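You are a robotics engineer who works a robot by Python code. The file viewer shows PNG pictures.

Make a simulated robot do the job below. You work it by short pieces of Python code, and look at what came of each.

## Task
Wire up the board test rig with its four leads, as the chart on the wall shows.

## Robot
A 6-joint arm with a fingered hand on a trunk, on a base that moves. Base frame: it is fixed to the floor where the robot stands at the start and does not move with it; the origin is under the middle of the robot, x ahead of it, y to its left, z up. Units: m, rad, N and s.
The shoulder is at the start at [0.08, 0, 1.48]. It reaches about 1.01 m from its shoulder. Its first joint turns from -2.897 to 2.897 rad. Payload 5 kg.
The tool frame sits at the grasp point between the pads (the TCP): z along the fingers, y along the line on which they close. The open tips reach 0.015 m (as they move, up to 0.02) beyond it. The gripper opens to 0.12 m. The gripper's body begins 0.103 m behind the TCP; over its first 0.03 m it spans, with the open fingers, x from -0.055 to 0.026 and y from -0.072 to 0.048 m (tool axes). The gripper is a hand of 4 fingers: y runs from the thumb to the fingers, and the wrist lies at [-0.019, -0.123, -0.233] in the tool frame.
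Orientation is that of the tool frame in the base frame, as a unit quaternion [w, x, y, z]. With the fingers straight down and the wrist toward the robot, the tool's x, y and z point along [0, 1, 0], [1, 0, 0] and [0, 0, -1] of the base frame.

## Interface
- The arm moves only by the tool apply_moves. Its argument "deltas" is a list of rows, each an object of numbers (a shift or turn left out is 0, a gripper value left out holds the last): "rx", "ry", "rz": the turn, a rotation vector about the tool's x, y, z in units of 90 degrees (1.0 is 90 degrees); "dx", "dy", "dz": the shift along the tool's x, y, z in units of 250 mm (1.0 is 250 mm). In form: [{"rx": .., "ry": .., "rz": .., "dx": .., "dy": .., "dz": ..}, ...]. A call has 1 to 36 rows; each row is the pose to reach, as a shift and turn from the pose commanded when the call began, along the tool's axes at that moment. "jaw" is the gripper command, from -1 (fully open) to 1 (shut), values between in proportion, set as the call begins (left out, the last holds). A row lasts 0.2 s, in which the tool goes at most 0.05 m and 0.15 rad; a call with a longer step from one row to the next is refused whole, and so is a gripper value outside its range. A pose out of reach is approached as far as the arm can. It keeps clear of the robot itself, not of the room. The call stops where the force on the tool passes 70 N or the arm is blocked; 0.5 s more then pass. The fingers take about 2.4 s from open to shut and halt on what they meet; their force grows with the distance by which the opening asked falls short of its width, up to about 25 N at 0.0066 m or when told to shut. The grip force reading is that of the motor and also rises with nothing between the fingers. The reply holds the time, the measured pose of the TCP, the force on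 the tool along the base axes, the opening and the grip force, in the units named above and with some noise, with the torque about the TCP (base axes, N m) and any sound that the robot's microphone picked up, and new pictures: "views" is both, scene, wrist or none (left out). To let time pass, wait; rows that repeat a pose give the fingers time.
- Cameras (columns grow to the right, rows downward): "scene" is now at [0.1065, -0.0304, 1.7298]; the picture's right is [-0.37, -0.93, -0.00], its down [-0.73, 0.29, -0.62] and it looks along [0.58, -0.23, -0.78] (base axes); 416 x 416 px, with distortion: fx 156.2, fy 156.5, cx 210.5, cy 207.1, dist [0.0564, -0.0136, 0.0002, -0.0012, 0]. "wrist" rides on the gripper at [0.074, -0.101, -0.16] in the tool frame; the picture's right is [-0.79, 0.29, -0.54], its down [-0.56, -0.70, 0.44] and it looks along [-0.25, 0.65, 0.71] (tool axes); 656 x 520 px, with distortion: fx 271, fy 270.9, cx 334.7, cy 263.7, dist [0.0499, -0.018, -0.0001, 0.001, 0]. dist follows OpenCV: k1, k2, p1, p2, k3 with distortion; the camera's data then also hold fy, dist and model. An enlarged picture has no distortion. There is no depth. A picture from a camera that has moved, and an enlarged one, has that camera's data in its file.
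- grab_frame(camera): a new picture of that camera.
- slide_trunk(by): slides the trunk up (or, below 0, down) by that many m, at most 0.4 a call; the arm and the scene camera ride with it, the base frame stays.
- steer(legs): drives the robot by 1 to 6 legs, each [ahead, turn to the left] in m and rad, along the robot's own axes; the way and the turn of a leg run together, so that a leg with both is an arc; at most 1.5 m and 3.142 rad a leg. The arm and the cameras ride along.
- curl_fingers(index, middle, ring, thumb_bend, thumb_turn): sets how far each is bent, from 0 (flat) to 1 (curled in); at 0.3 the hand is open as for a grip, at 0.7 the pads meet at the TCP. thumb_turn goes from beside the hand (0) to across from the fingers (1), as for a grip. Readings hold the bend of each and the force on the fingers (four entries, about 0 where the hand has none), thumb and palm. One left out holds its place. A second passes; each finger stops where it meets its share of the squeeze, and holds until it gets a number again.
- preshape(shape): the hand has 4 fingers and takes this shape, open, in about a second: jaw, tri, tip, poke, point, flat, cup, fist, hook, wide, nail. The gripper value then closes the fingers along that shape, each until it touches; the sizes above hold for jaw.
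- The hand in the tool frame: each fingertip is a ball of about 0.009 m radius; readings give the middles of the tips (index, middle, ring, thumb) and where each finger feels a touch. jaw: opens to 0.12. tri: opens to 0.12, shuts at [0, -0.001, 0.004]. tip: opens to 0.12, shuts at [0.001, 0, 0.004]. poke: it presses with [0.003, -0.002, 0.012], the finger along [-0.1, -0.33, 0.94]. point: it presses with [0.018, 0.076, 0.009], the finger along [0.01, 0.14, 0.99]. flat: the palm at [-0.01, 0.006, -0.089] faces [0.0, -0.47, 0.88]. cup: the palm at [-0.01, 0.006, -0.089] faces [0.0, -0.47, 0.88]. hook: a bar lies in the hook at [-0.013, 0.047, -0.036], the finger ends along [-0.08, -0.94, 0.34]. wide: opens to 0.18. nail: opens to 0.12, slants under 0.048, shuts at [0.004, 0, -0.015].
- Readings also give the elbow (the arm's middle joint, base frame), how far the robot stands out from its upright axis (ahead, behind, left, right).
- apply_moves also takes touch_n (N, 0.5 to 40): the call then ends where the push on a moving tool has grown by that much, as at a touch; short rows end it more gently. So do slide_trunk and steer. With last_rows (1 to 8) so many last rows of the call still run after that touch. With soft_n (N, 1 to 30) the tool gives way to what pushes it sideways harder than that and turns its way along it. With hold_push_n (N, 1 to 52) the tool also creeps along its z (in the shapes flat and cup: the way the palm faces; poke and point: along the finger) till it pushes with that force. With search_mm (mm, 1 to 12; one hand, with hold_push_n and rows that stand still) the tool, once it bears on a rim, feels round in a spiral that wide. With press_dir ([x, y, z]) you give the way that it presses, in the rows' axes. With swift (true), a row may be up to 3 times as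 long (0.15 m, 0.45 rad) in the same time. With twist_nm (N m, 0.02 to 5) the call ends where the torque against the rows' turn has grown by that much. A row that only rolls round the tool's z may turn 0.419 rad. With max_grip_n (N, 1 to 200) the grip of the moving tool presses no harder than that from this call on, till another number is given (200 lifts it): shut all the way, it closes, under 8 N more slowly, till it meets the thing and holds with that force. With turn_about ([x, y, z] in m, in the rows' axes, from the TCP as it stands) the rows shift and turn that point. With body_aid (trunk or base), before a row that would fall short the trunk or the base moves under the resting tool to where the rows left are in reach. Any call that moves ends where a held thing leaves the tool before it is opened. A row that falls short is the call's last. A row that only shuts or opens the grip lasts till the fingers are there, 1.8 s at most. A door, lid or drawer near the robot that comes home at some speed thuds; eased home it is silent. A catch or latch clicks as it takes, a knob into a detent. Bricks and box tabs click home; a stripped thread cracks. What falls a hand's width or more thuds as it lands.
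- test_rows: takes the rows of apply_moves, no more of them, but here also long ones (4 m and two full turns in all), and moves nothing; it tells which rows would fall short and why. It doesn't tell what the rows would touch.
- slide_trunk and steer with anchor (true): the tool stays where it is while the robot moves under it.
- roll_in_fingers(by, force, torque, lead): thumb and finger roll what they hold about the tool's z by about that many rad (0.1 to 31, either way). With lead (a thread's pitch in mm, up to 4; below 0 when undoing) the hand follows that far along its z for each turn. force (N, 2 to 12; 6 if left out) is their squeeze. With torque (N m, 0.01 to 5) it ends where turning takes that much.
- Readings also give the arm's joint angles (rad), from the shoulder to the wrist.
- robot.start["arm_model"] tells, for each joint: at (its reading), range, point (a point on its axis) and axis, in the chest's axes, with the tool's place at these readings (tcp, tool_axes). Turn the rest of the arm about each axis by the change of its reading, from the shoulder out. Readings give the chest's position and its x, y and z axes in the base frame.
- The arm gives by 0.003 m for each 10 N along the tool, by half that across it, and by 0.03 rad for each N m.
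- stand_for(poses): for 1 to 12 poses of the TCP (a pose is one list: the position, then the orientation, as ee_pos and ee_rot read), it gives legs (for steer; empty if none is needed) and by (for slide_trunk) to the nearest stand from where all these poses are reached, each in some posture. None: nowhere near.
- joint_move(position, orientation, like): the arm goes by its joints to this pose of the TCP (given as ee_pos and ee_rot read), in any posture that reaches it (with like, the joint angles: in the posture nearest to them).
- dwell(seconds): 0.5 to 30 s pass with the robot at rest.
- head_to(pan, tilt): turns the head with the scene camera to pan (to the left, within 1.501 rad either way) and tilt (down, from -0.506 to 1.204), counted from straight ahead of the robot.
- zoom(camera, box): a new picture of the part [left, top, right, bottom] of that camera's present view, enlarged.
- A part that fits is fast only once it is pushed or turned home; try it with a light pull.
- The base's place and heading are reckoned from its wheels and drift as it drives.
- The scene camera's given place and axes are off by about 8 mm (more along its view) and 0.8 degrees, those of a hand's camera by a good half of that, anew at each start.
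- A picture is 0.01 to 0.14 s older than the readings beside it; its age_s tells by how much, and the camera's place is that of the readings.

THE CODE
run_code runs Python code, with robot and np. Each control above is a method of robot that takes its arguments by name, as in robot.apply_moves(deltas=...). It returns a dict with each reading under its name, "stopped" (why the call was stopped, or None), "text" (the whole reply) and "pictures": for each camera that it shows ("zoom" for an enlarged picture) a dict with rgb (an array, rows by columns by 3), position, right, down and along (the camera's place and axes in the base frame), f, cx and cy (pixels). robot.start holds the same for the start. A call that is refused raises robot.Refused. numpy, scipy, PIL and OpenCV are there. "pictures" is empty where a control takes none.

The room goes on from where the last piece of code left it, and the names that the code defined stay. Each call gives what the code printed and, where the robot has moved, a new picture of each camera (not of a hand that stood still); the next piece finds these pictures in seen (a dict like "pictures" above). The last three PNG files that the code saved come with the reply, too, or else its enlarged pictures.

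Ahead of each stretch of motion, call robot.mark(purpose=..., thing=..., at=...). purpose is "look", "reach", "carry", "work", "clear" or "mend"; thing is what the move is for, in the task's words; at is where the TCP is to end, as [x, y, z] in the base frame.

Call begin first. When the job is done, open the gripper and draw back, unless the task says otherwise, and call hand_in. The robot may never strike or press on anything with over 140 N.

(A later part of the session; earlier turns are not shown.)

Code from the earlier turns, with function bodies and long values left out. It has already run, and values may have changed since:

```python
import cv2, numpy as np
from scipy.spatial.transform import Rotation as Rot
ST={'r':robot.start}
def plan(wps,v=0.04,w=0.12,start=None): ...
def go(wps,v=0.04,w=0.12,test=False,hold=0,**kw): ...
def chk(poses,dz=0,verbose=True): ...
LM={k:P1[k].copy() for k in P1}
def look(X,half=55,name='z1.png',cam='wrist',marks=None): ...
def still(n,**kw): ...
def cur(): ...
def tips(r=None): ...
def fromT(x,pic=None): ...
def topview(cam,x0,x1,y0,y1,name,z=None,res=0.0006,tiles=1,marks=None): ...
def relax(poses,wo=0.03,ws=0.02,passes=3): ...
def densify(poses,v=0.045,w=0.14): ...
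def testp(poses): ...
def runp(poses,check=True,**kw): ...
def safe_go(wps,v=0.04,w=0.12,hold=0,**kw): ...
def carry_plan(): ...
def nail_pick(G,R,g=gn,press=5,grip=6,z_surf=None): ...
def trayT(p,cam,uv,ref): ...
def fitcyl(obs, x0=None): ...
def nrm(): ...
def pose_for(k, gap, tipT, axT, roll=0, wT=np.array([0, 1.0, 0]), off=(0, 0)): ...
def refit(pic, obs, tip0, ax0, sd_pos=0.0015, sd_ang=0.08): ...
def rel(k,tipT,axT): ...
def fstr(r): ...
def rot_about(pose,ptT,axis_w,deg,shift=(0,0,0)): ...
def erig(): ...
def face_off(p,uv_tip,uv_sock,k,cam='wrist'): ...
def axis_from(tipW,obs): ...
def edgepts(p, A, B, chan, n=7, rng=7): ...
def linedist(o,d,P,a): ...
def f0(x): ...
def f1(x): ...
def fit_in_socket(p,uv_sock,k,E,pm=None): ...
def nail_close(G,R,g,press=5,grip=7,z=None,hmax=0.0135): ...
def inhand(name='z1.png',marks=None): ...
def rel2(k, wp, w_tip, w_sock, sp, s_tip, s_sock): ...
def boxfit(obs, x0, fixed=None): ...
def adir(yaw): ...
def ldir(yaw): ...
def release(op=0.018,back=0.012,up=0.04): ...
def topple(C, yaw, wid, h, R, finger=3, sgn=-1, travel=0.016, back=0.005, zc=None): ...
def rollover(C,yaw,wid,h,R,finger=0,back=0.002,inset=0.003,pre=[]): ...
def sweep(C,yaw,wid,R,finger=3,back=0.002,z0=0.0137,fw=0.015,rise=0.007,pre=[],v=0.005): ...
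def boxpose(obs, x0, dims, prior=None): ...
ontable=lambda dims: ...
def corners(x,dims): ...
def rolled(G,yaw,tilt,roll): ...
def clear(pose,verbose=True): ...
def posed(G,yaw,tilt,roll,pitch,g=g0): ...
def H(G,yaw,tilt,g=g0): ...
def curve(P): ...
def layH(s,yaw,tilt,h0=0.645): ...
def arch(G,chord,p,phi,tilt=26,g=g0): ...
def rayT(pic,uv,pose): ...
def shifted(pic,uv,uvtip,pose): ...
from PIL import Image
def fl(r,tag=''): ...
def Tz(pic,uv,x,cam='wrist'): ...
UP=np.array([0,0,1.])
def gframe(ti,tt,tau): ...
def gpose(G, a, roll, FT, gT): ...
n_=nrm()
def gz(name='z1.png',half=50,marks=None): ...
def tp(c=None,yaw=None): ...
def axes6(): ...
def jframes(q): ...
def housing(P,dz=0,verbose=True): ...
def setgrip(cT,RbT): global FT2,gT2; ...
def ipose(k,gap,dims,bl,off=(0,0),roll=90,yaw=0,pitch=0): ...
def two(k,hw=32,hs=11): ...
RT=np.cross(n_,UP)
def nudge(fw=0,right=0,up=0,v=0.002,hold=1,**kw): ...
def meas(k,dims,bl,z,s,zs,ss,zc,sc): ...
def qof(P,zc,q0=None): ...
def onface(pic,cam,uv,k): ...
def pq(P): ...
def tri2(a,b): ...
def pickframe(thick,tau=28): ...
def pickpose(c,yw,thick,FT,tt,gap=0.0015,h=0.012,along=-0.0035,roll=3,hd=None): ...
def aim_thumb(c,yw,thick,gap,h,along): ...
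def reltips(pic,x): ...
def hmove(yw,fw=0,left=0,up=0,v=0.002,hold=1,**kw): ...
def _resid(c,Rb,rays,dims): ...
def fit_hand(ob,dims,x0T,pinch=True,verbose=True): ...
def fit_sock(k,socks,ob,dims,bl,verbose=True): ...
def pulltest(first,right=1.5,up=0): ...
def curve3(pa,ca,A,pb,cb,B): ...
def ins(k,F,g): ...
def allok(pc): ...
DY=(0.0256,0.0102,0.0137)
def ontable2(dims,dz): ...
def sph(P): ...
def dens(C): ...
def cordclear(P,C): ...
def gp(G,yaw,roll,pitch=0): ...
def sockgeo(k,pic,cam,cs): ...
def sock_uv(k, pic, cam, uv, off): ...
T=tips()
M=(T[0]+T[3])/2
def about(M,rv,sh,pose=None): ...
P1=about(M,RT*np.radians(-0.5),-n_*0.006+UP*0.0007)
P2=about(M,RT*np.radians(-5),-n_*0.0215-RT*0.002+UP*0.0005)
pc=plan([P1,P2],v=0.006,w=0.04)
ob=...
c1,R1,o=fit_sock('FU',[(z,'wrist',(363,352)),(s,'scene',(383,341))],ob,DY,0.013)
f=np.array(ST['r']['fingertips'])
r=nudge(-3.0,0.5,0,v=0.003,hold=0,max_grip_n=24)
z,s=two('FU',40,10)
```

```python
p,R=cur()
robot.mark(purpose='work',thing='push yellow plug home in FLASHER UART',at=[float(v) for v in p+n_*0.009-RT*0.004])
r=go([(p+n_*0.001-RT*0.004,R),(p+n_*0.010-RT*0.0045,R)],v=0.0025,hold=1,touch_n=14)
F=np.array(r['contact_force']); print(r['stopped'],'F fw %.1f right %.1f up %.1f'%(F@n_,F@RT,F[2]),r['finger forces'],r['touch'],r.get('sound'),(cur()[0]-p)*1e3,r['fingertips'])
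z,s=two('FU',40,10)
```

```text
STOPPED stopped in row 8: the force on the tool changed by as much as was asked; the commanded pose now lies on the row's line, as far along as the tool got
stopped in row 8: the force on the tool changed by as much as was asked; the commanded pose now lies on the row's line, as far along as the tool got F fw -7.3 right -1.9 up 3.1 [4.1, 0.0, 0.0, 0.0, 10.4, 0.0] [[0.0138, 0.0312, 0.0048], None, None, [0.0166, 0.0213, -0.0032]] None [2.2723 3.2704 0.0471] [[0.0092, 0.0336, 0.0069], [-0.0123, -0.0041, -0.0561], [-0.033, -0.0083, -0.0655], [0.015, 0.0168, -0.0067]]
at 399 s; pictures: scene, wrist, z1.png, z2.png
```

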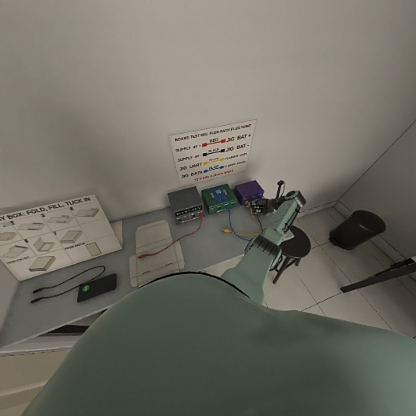

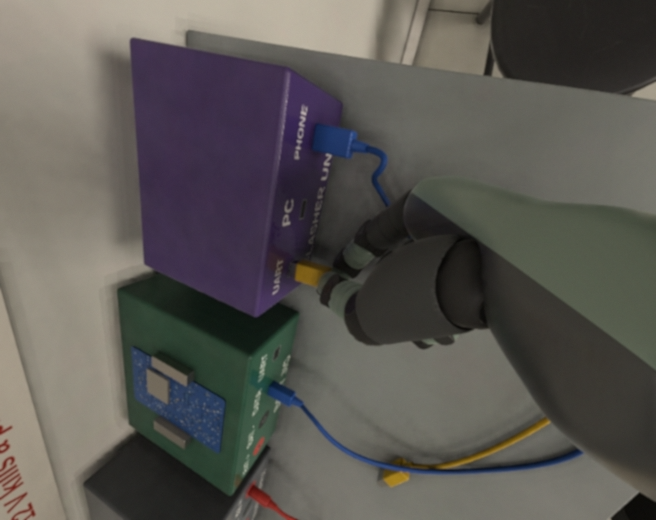

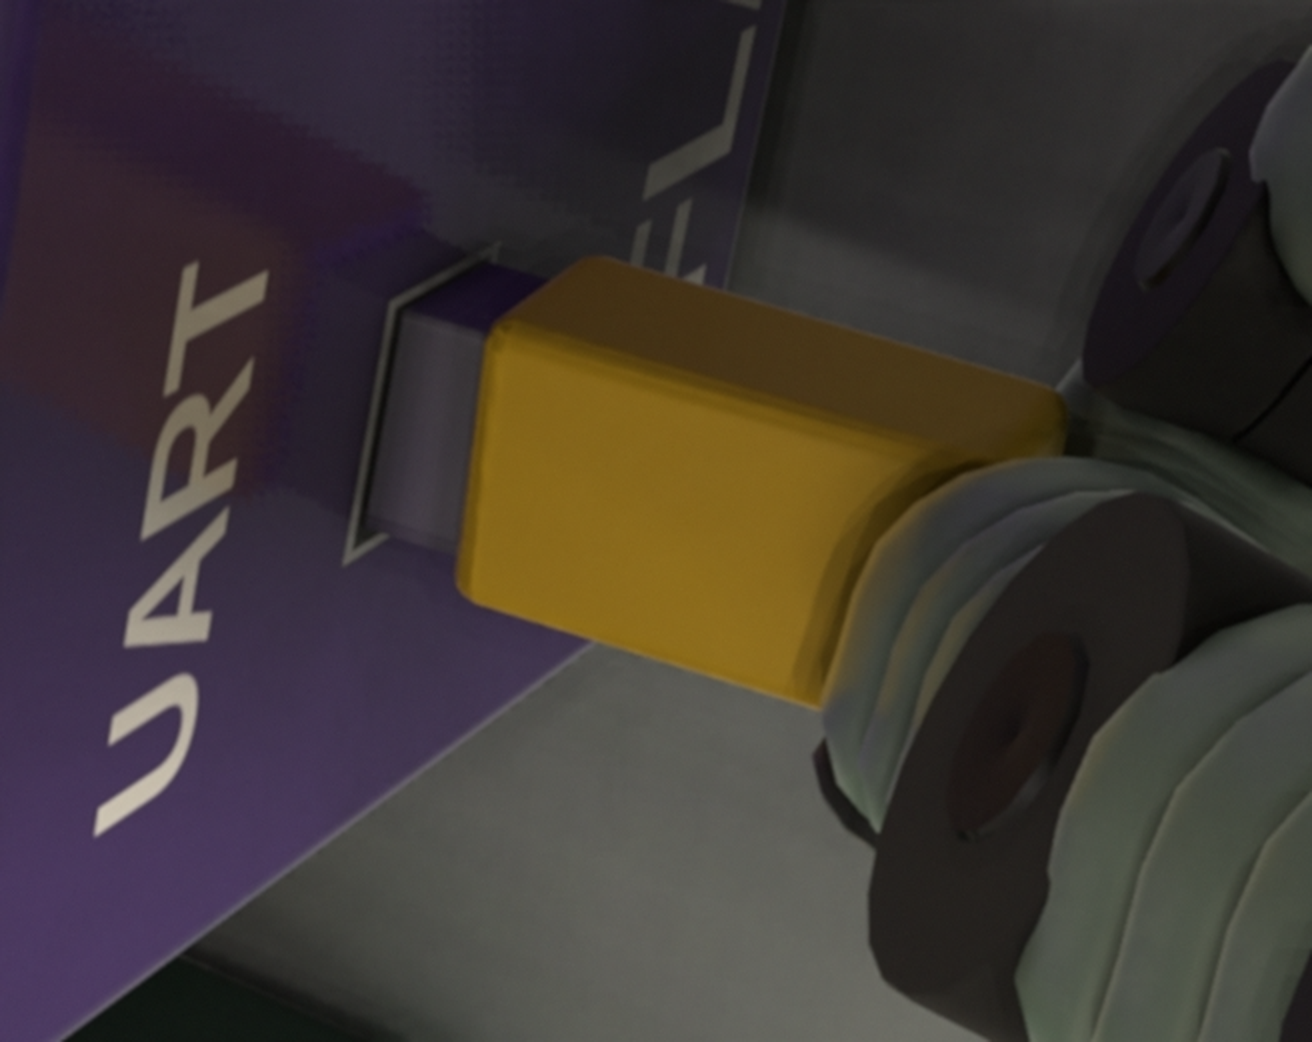

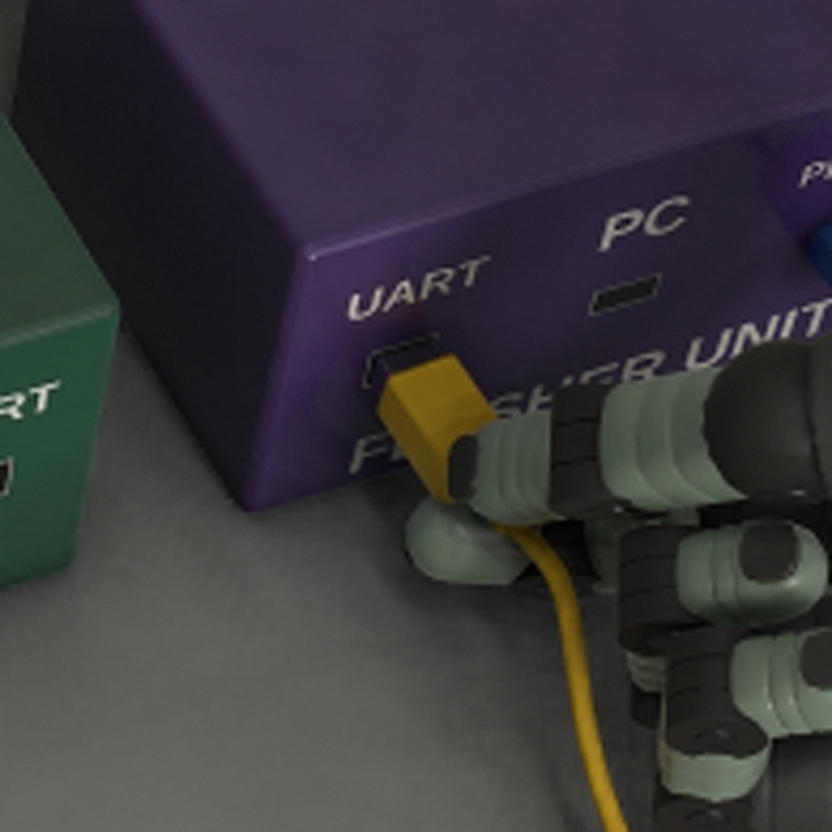

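```python
ob=[(z,'wrist',(598,253),(1,-1,1)),(z,'wrist',(1066,398),(-1,-1,1)),(z,'wrist',(494,325),(1,1,1)),(z,'wrist',(454,595),(1,1,-1)),(z,'wrist',(820,709),(0,1,-1)),(z,'wrist',(900,446),(0,1,1)),
    (s,'scene',(388,375),(1,1,-1)),(s,'scene',(378,411),(1,-1,-1)),(s,'scene',(446,505),(-1,-1,-1)),(s,'scene',(454,353),(1,1,1))]
setgrip(c1,R1)
c1,R1,o=fit_sock('FU',[(z,'wrist',(423.5,403)),(s,'scene',(401,362))],ob,DY,0.013)
f=np.array(ST['r']['fingertips']); print('index',((f[0]-c1)@R1*1e3).round(1),'thumb',((f[3]-c1)@R1*1e3).round(1),[((np.array(q)-c1)@R1*1e3).round(1) for q in ST['r']['touch'] if q])
print(ST['r']['text'])
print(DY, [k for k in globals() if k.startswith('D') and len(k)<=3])
```

```text
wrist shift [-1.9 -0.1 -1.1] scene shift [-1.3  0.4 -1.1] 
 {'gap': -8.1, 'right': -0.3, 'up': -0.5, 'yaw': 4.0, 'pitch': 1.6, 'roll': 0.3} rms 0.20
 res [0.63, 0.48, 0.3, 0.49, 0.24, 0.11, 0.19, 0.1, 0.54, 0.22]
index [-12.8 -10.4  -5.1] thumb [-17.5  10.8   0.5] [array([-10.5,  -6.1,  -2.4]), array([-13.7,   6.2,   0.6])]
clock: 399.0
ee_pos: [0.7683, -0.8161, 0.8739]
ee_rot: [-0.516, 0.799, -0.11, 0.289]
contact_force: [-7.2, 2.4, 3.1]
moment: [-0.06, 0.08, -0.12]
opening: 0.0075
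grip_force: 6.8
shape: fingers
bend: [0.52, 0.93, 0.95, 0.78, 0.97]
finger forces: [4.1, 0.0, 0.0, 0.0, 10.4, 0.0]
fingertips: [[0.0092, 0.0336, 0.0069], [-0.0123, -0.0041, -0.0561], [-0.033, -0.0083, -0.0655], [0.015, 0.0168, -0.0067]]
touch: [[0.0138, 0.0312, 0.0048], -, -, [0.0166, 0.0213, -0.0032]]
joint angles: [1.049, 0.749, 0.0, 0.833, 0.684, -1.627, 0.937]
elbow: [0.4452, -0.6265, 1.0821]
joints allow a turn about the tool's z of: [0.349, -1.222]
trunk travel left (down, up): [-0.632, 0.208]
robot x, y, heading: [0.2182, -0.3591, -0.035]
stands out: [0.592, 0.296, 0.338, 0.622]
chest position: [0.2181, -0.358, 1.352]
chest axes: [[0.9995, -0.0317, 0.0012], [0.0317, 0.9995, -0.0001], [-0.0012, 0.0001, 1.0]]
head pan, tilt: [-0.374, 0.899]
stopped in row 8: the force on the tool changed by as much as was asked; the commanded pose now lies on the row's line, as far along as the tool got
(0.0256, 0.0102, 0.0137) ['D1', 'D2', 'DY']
at 399 s; pictures: none, as the robot has not moved
```

```python
r=nudge(1.5,-3.0,1.6,v=0.002,hold=2); print(r['touch'])
z,s=two('FU',40,10)
```

```text
None F fw -9.2 right 2.3 up 2.7 moved [ 1.3 -0.1 -0.1] [4.8, 0.0, 0.1, 0.0, 10.5, 0.0] [[9.2, 33.6, 6.9], [15.0, 16.8, -6.7]] None
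[[0.0131, 0.0308, 0.0043], None, None, [0.0176, 0.0234, -0.003]]
at 400 s; pictures: scene, wrist, z1.png, z2.png
```

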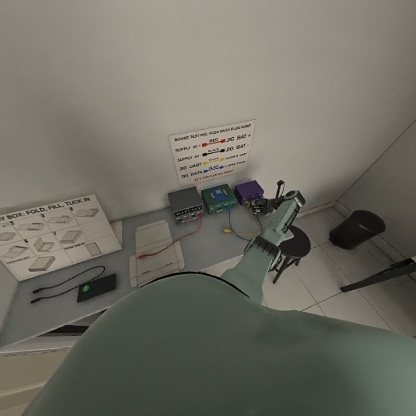

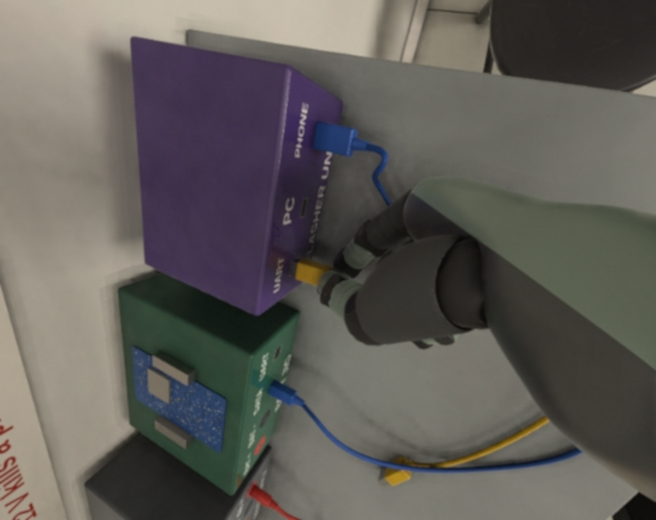

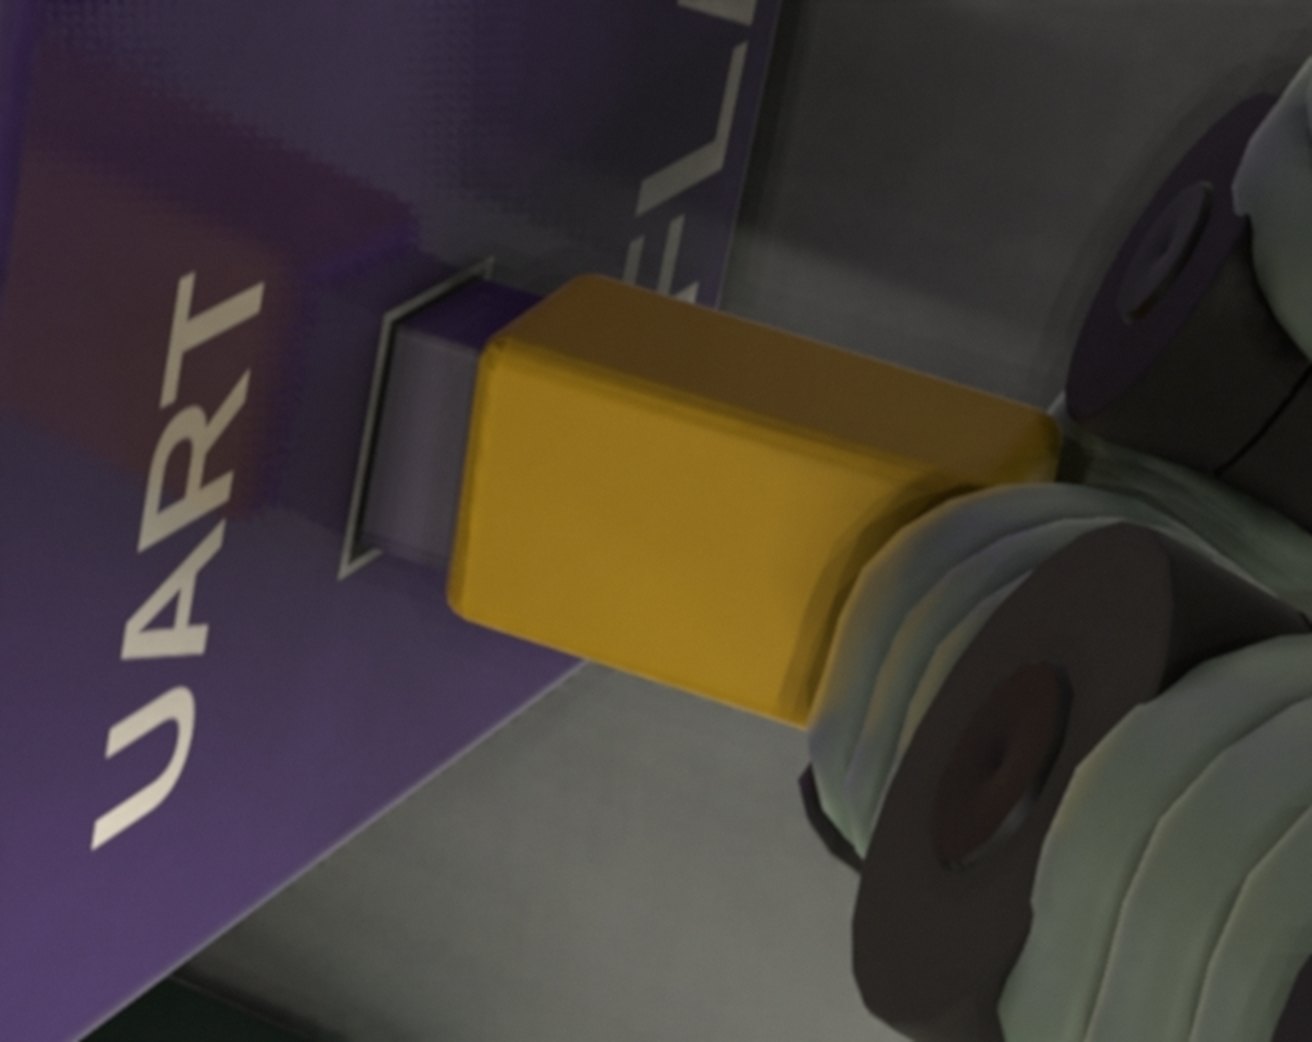

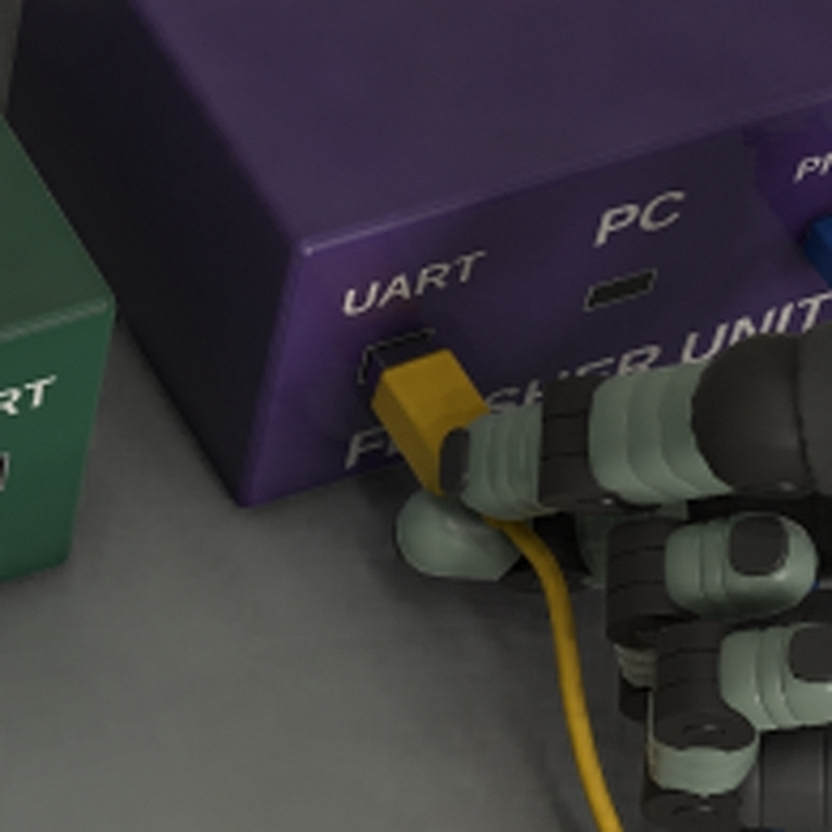

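```python
r=still(1,max_grip_n=36)
fl(robot.curl_fingers(index=0.68,thumb_bend=0.85),'tight'); F=np.array(ST['r']['contact_force']); print('F fw %.1f right %.1f up %.1f'%(F@n_,F@RT,F[2]),ST['r']['touch'])
z,s=two('FU',40,10)
```

```text
tight fingers [0.54, 0.93, 0.95, 0.75, 0.97] 0.0105 [[9.0, 31.7, 7.3], [-12.3, -4.1, -56.1], [-33.0, -8.3, -65.5], [14.4, 13.5, -11.3]] [4.0, 0.1, 0.1, 0.0, 5.5, 0.1] 4.6
F fw -4.3 right -0.8 up 0.0 [[0.0102, 0.0274, 0.0036], None, None, [0.0157, 0.0196, -0.0061]]
at 402 s; pictures: scene, wrist, z1.png, z2.png
```

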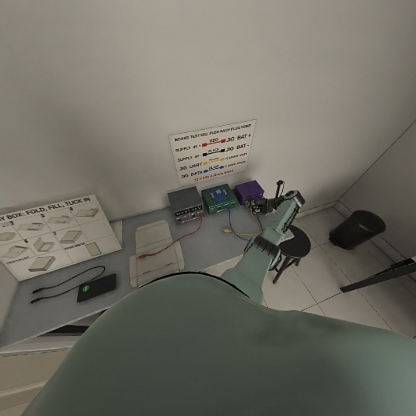

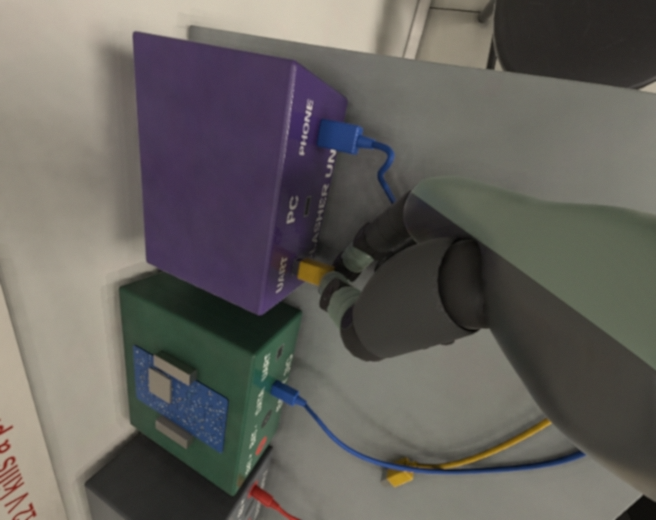

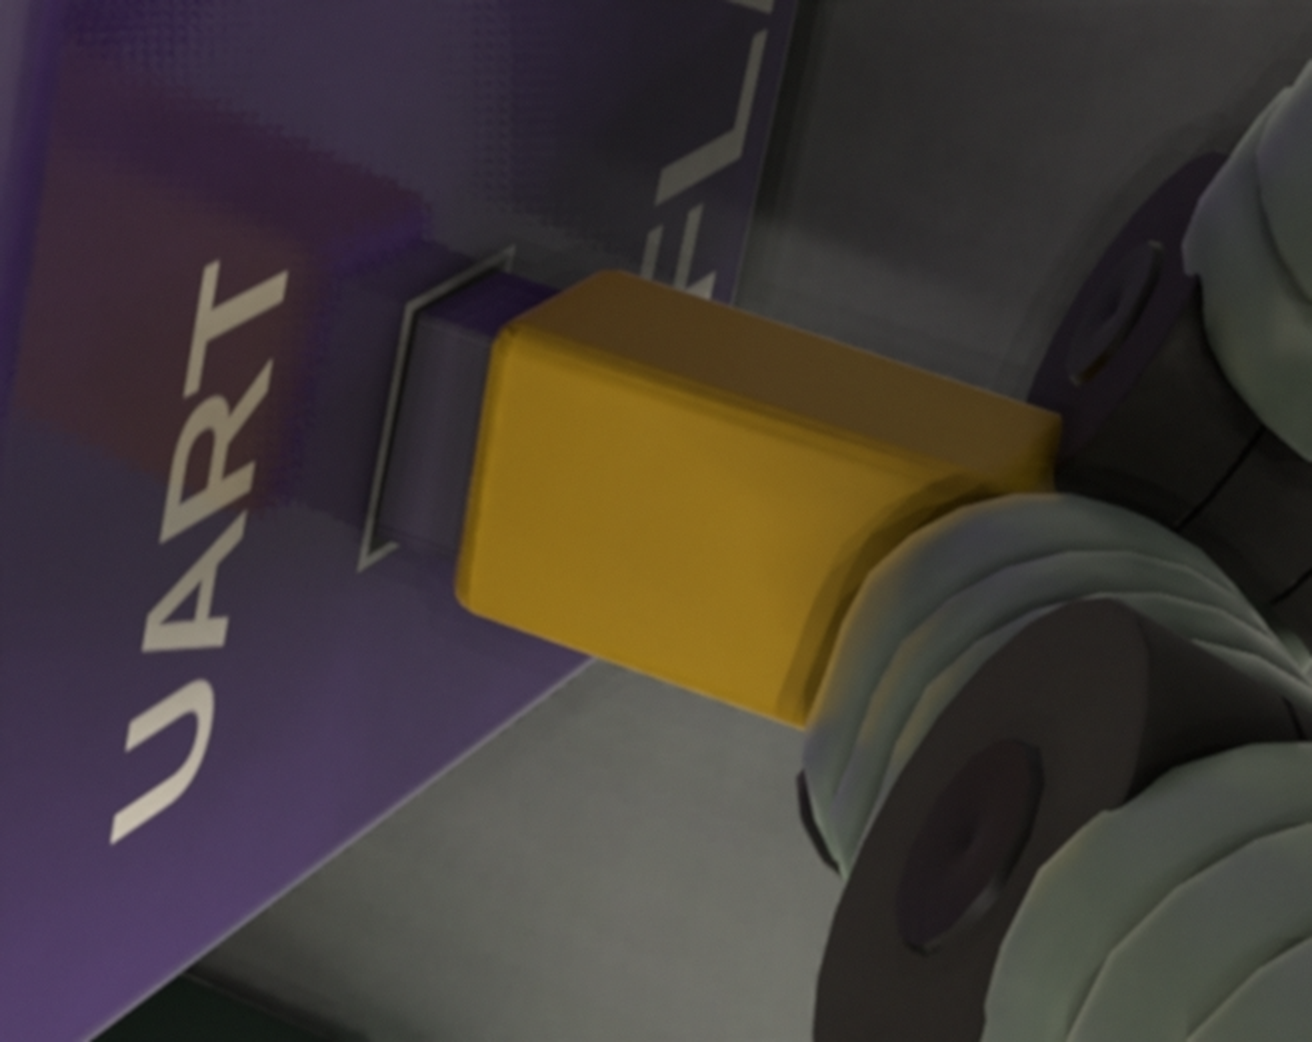

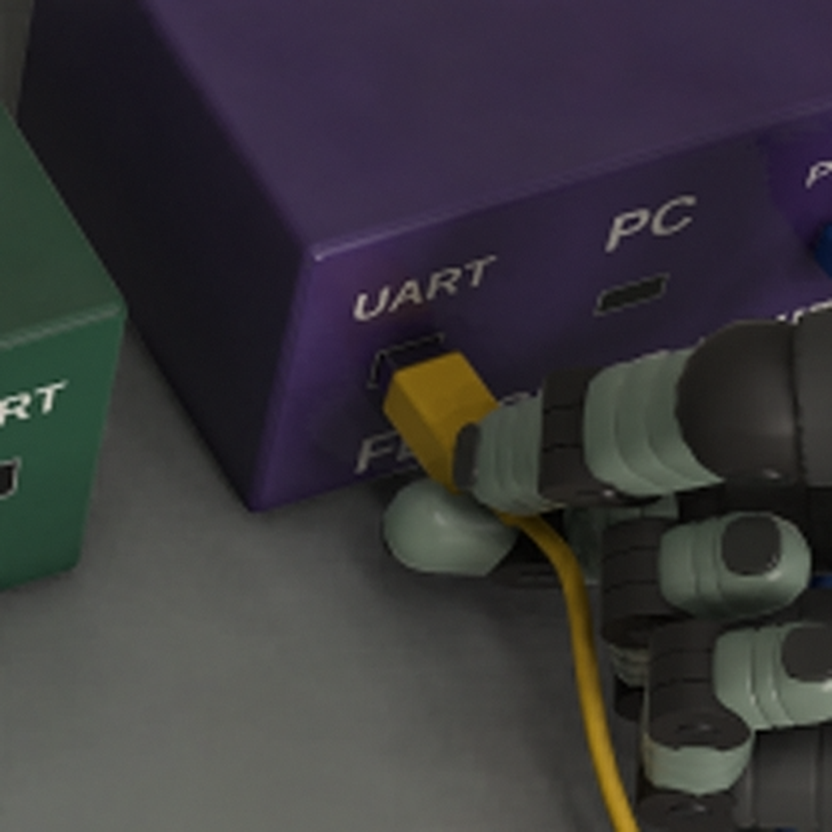

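```python
ob=[(z,'wrist',(607,267),(1,-1,1)),(z,'wrist',(1062,413),(-1,-1,1)),(z,'wrist',(504,330),(1,1,1)),(z,'wrist',(453,602),(1,1,-1)),(z,'wrist',(803,729),(0,1,-1)),(z,'wrist',(900,462),(0,1,1)),
    (s,'scene',(394,372),(1,1,-1)),(s,'scene',(384,407),(1,-1,-1)),(s,'scene',(451,495),(-1,-1,-1)),(s,'scene',(461,351),(1,1,1))]
setgrip(c1,R1)
c1,R1,o=fit_sock('FU',[(z,'wrist',(438,408)),(s,'scene',(406,362))],ob,DY,0.013)
f=np.array(ST['r']['fingertips']); print('index',((f[0]-c1)@R1*1e3).round(1),'thumb',((f[3]-c1)@R1*1e3).round(1),[((np.array(q)-c1)@R1*1e3).round(1) for q in ST['r']['touch'] if q])
```

```text
wrist shift [-1.9  0.1 -0.9] scene shift [-1.5  0.1 -1.1] 
 {'gap': -8.3, 'right': -0.4, 'up': -0.7, 'yaw': 4.2, 'pitch': -2.3, 'roll': 0.9} rms 0.29
 res [0.44, 1.09, 0.8, 0.33, 0.35, 0.01, 0.08, 0.14, 0.78, 0.47]
index [ -8.6 -12.8  -9.2] thumb [-18.2  10.6  -1.1] [array([-10.5,  -7.5,  -7.9]), array([-13.2,   4.2,  -1.6])]
at 402 s; pictures: none, as the robot has not moved
```

```python
p,R=cur()
r=go([(p+n_*0.004-RT*0.002-UP*0.0003,R),(p+n_*0.013-RT*0.003-UP*0.0005,R)],v=0.0025,hold=1,touch_n=17)
F=np.array(r['contact_force']); print(r['stopped'],'F fw %.1f right %.1f up %.1f'%(F@n_,F@RT,F[2]),r['finger forces'],r['touch'],r.get('sound'),(cur()[0]-p)*1e3,r['fingertips'])
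z,s=two('FU',40,10)
```

```text
None F fw -17.0 right -0.6 up 2.9 [5.2, 0.0, 0.0, 0.0, 14.9, 0.0] [[0.0106, 0.0283, 0.0012], None, None, [0.0161, 0.0202, -0.0069]] None [7.1321 1.2522 1.2666] [[0.0078, 0.0311, 0.0069], [-0.0123, -0.0041, -0.0561], [-0.033, -0.0083, -0.0655], [0.0156, 0.0138, -0.0118]]
at 404 s; pictures: scene, wrist, z1.png, z2.png
```

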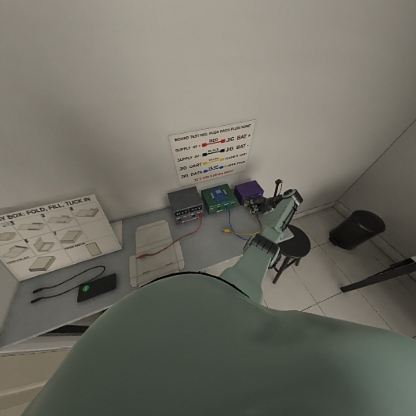

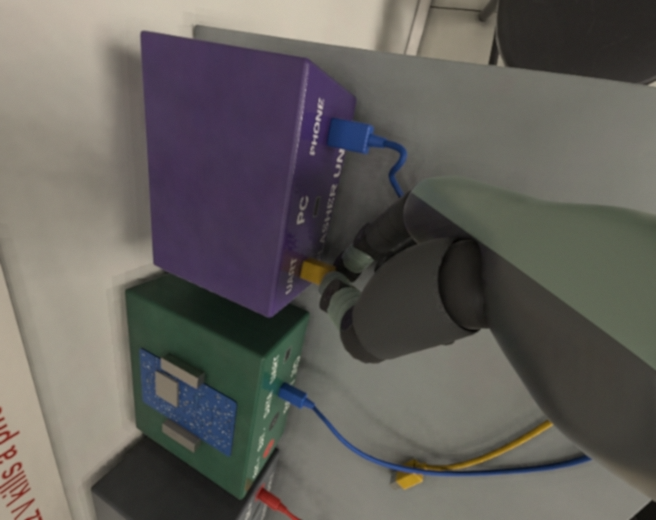

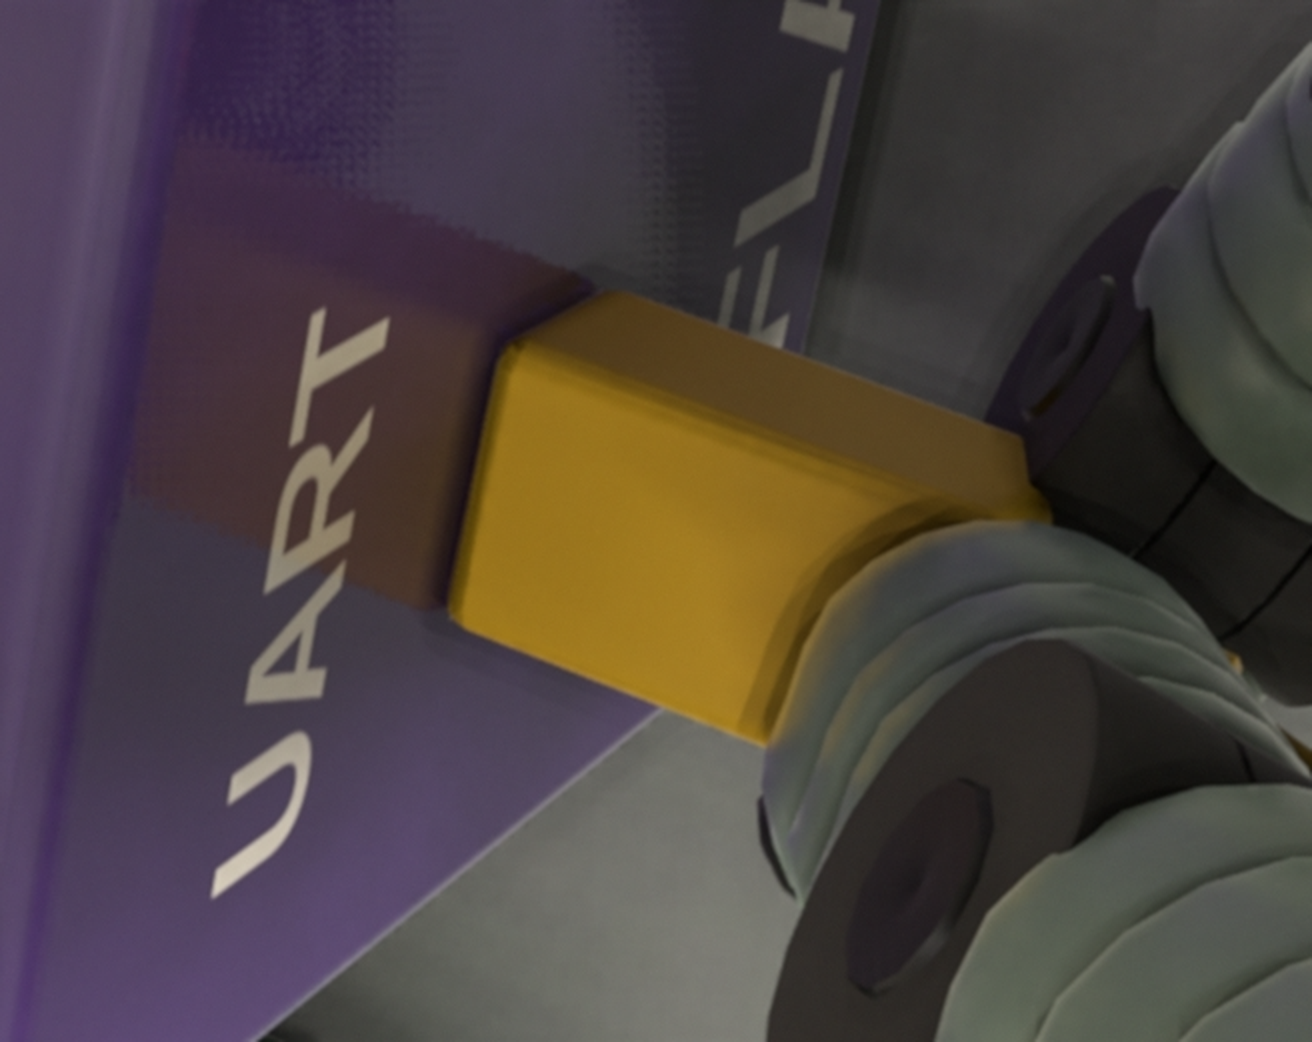

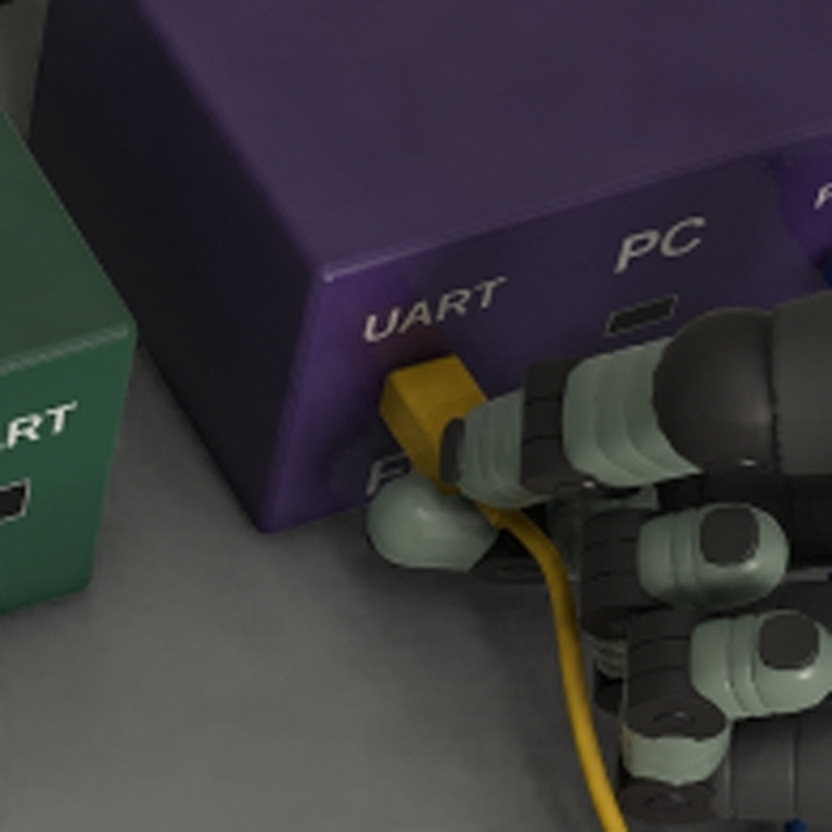

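```python
r=nudge(-8.5,1.5,0,v=0.004,hold=1); print(r['touch'])
r=nudge(-2.5,0,0,v=0.003,hold=1); print(r['touch'])
z=look(LM['FU']-n_*0.015,40,'z1.png','wrist'); s=look(LM['FU']-n_*0.015,10,'z2.png','scene')
```

```text
None F fw -0.5 right -1.3 up 0.3 moved [-1.3  0.5 -0.4] [5.3, 0.1, 0.0, 0.0, 1.9, 0.0] [[8.5, 29.4, 7.5], [15.7, 12.9, -18.1]] None
[[0.0113, 0.0263, 0.0021], None, None, [0.012, 0.0197, -0.0073]]
None F fw 3.1 right 0.2 up 0.0 moved [-0.9 -0.4  0.9] [6.4, 0.0, 0.1, 0.1, 3.7, 0.0] [[7.9, 30.1, 6.6], [15.0, 12.7, -19.3]] None
[[0.0112, 0.0268, 0.0027], None, None, [0.0113, 0.0212, -0.0096]]
at 407 s; pictures: scene, wrist, z1.png, z2.png
```

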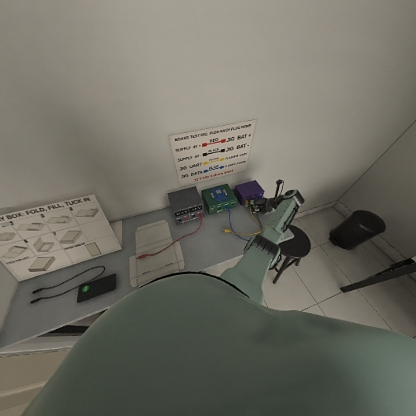

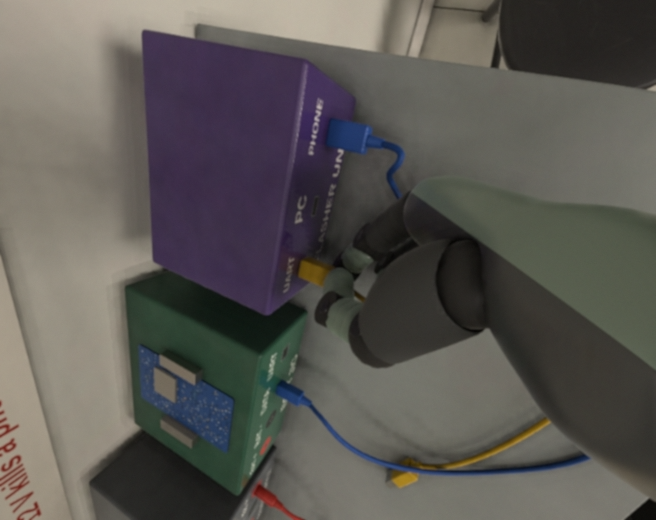

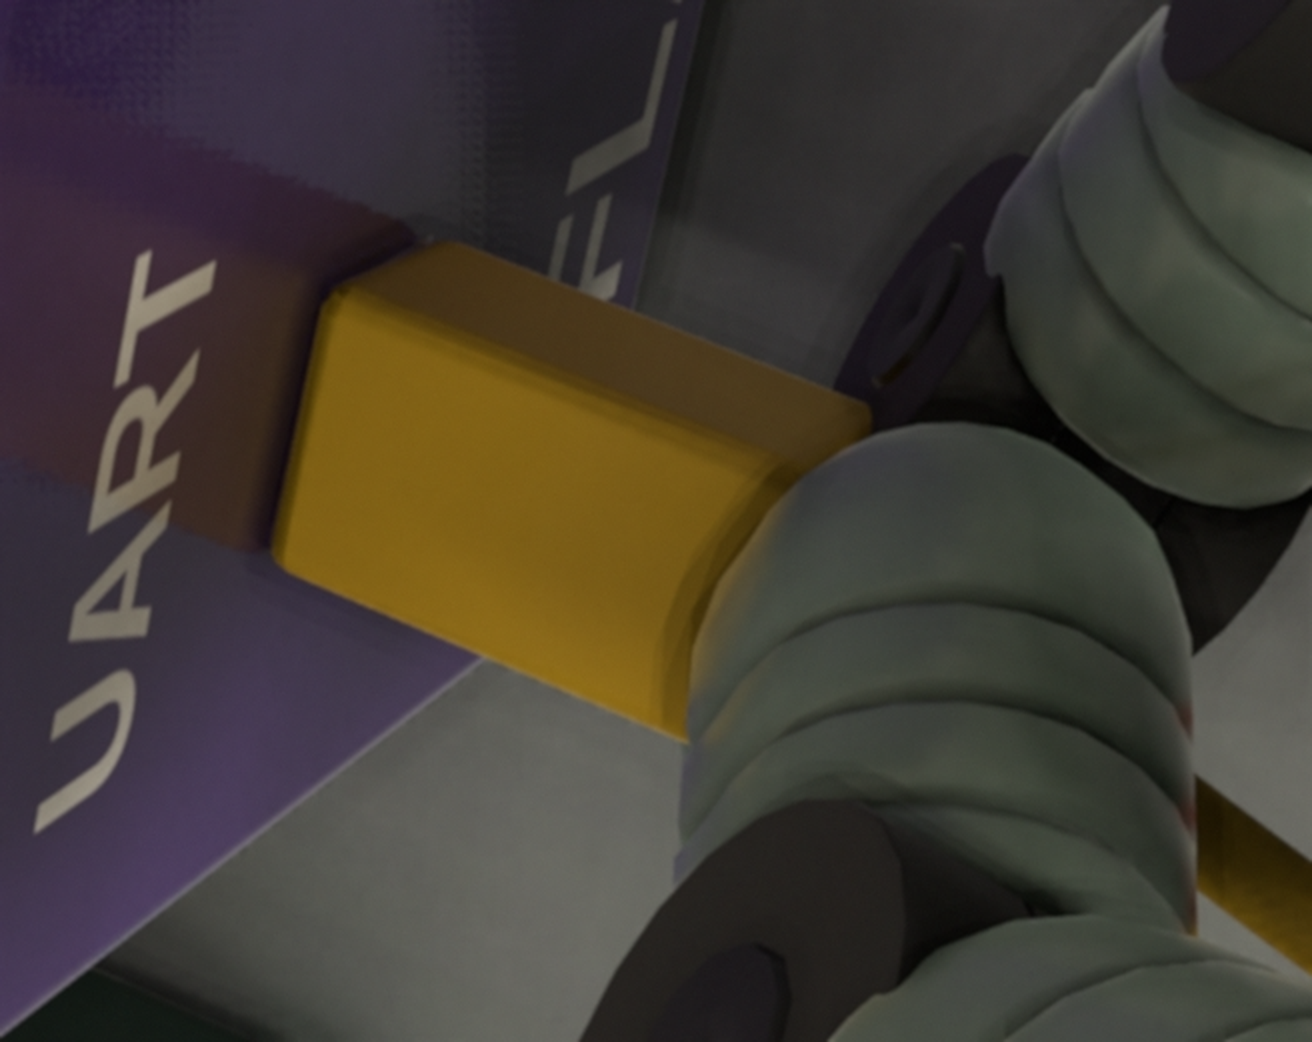

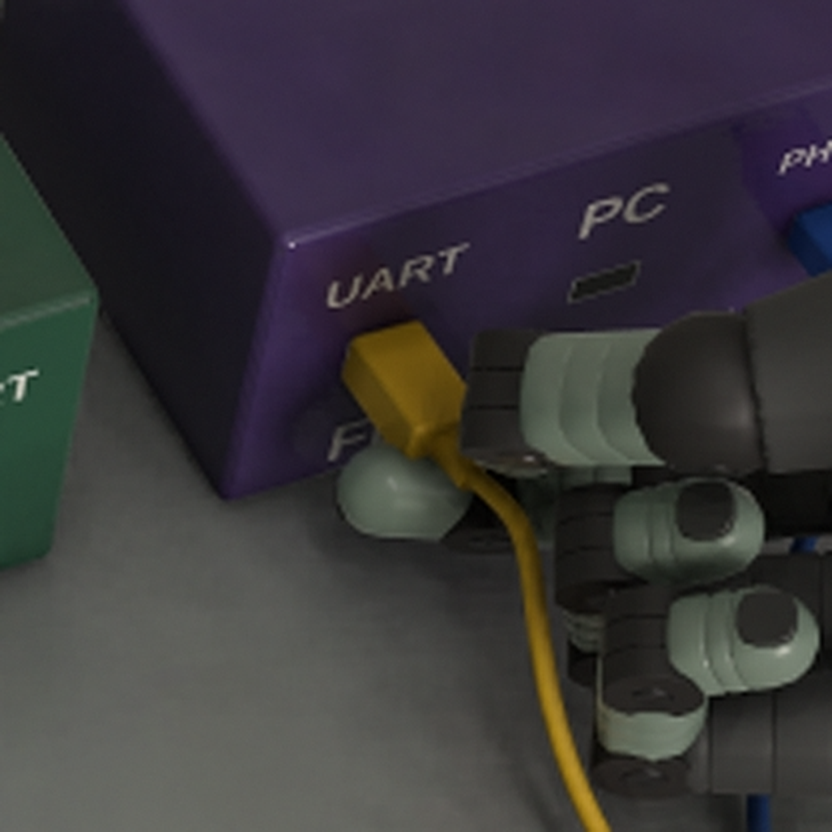

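```python
f=topview('scene',0.50,0.88,-1.0,-0.55,'z2.png',res=0.00045)
w_=robot.grab_frame(camera='wrist')['pictures']['wrist']
Image.fromarray(w_['rgb']).resize((1312,1040),Image.LANCZOS).save('z3.png')
zy=look([0.697,-0.635,0.826],45,'z1.png','wrist')
```

```text
at 407 s; pictures: z2.png, z3.png, z1.png
```

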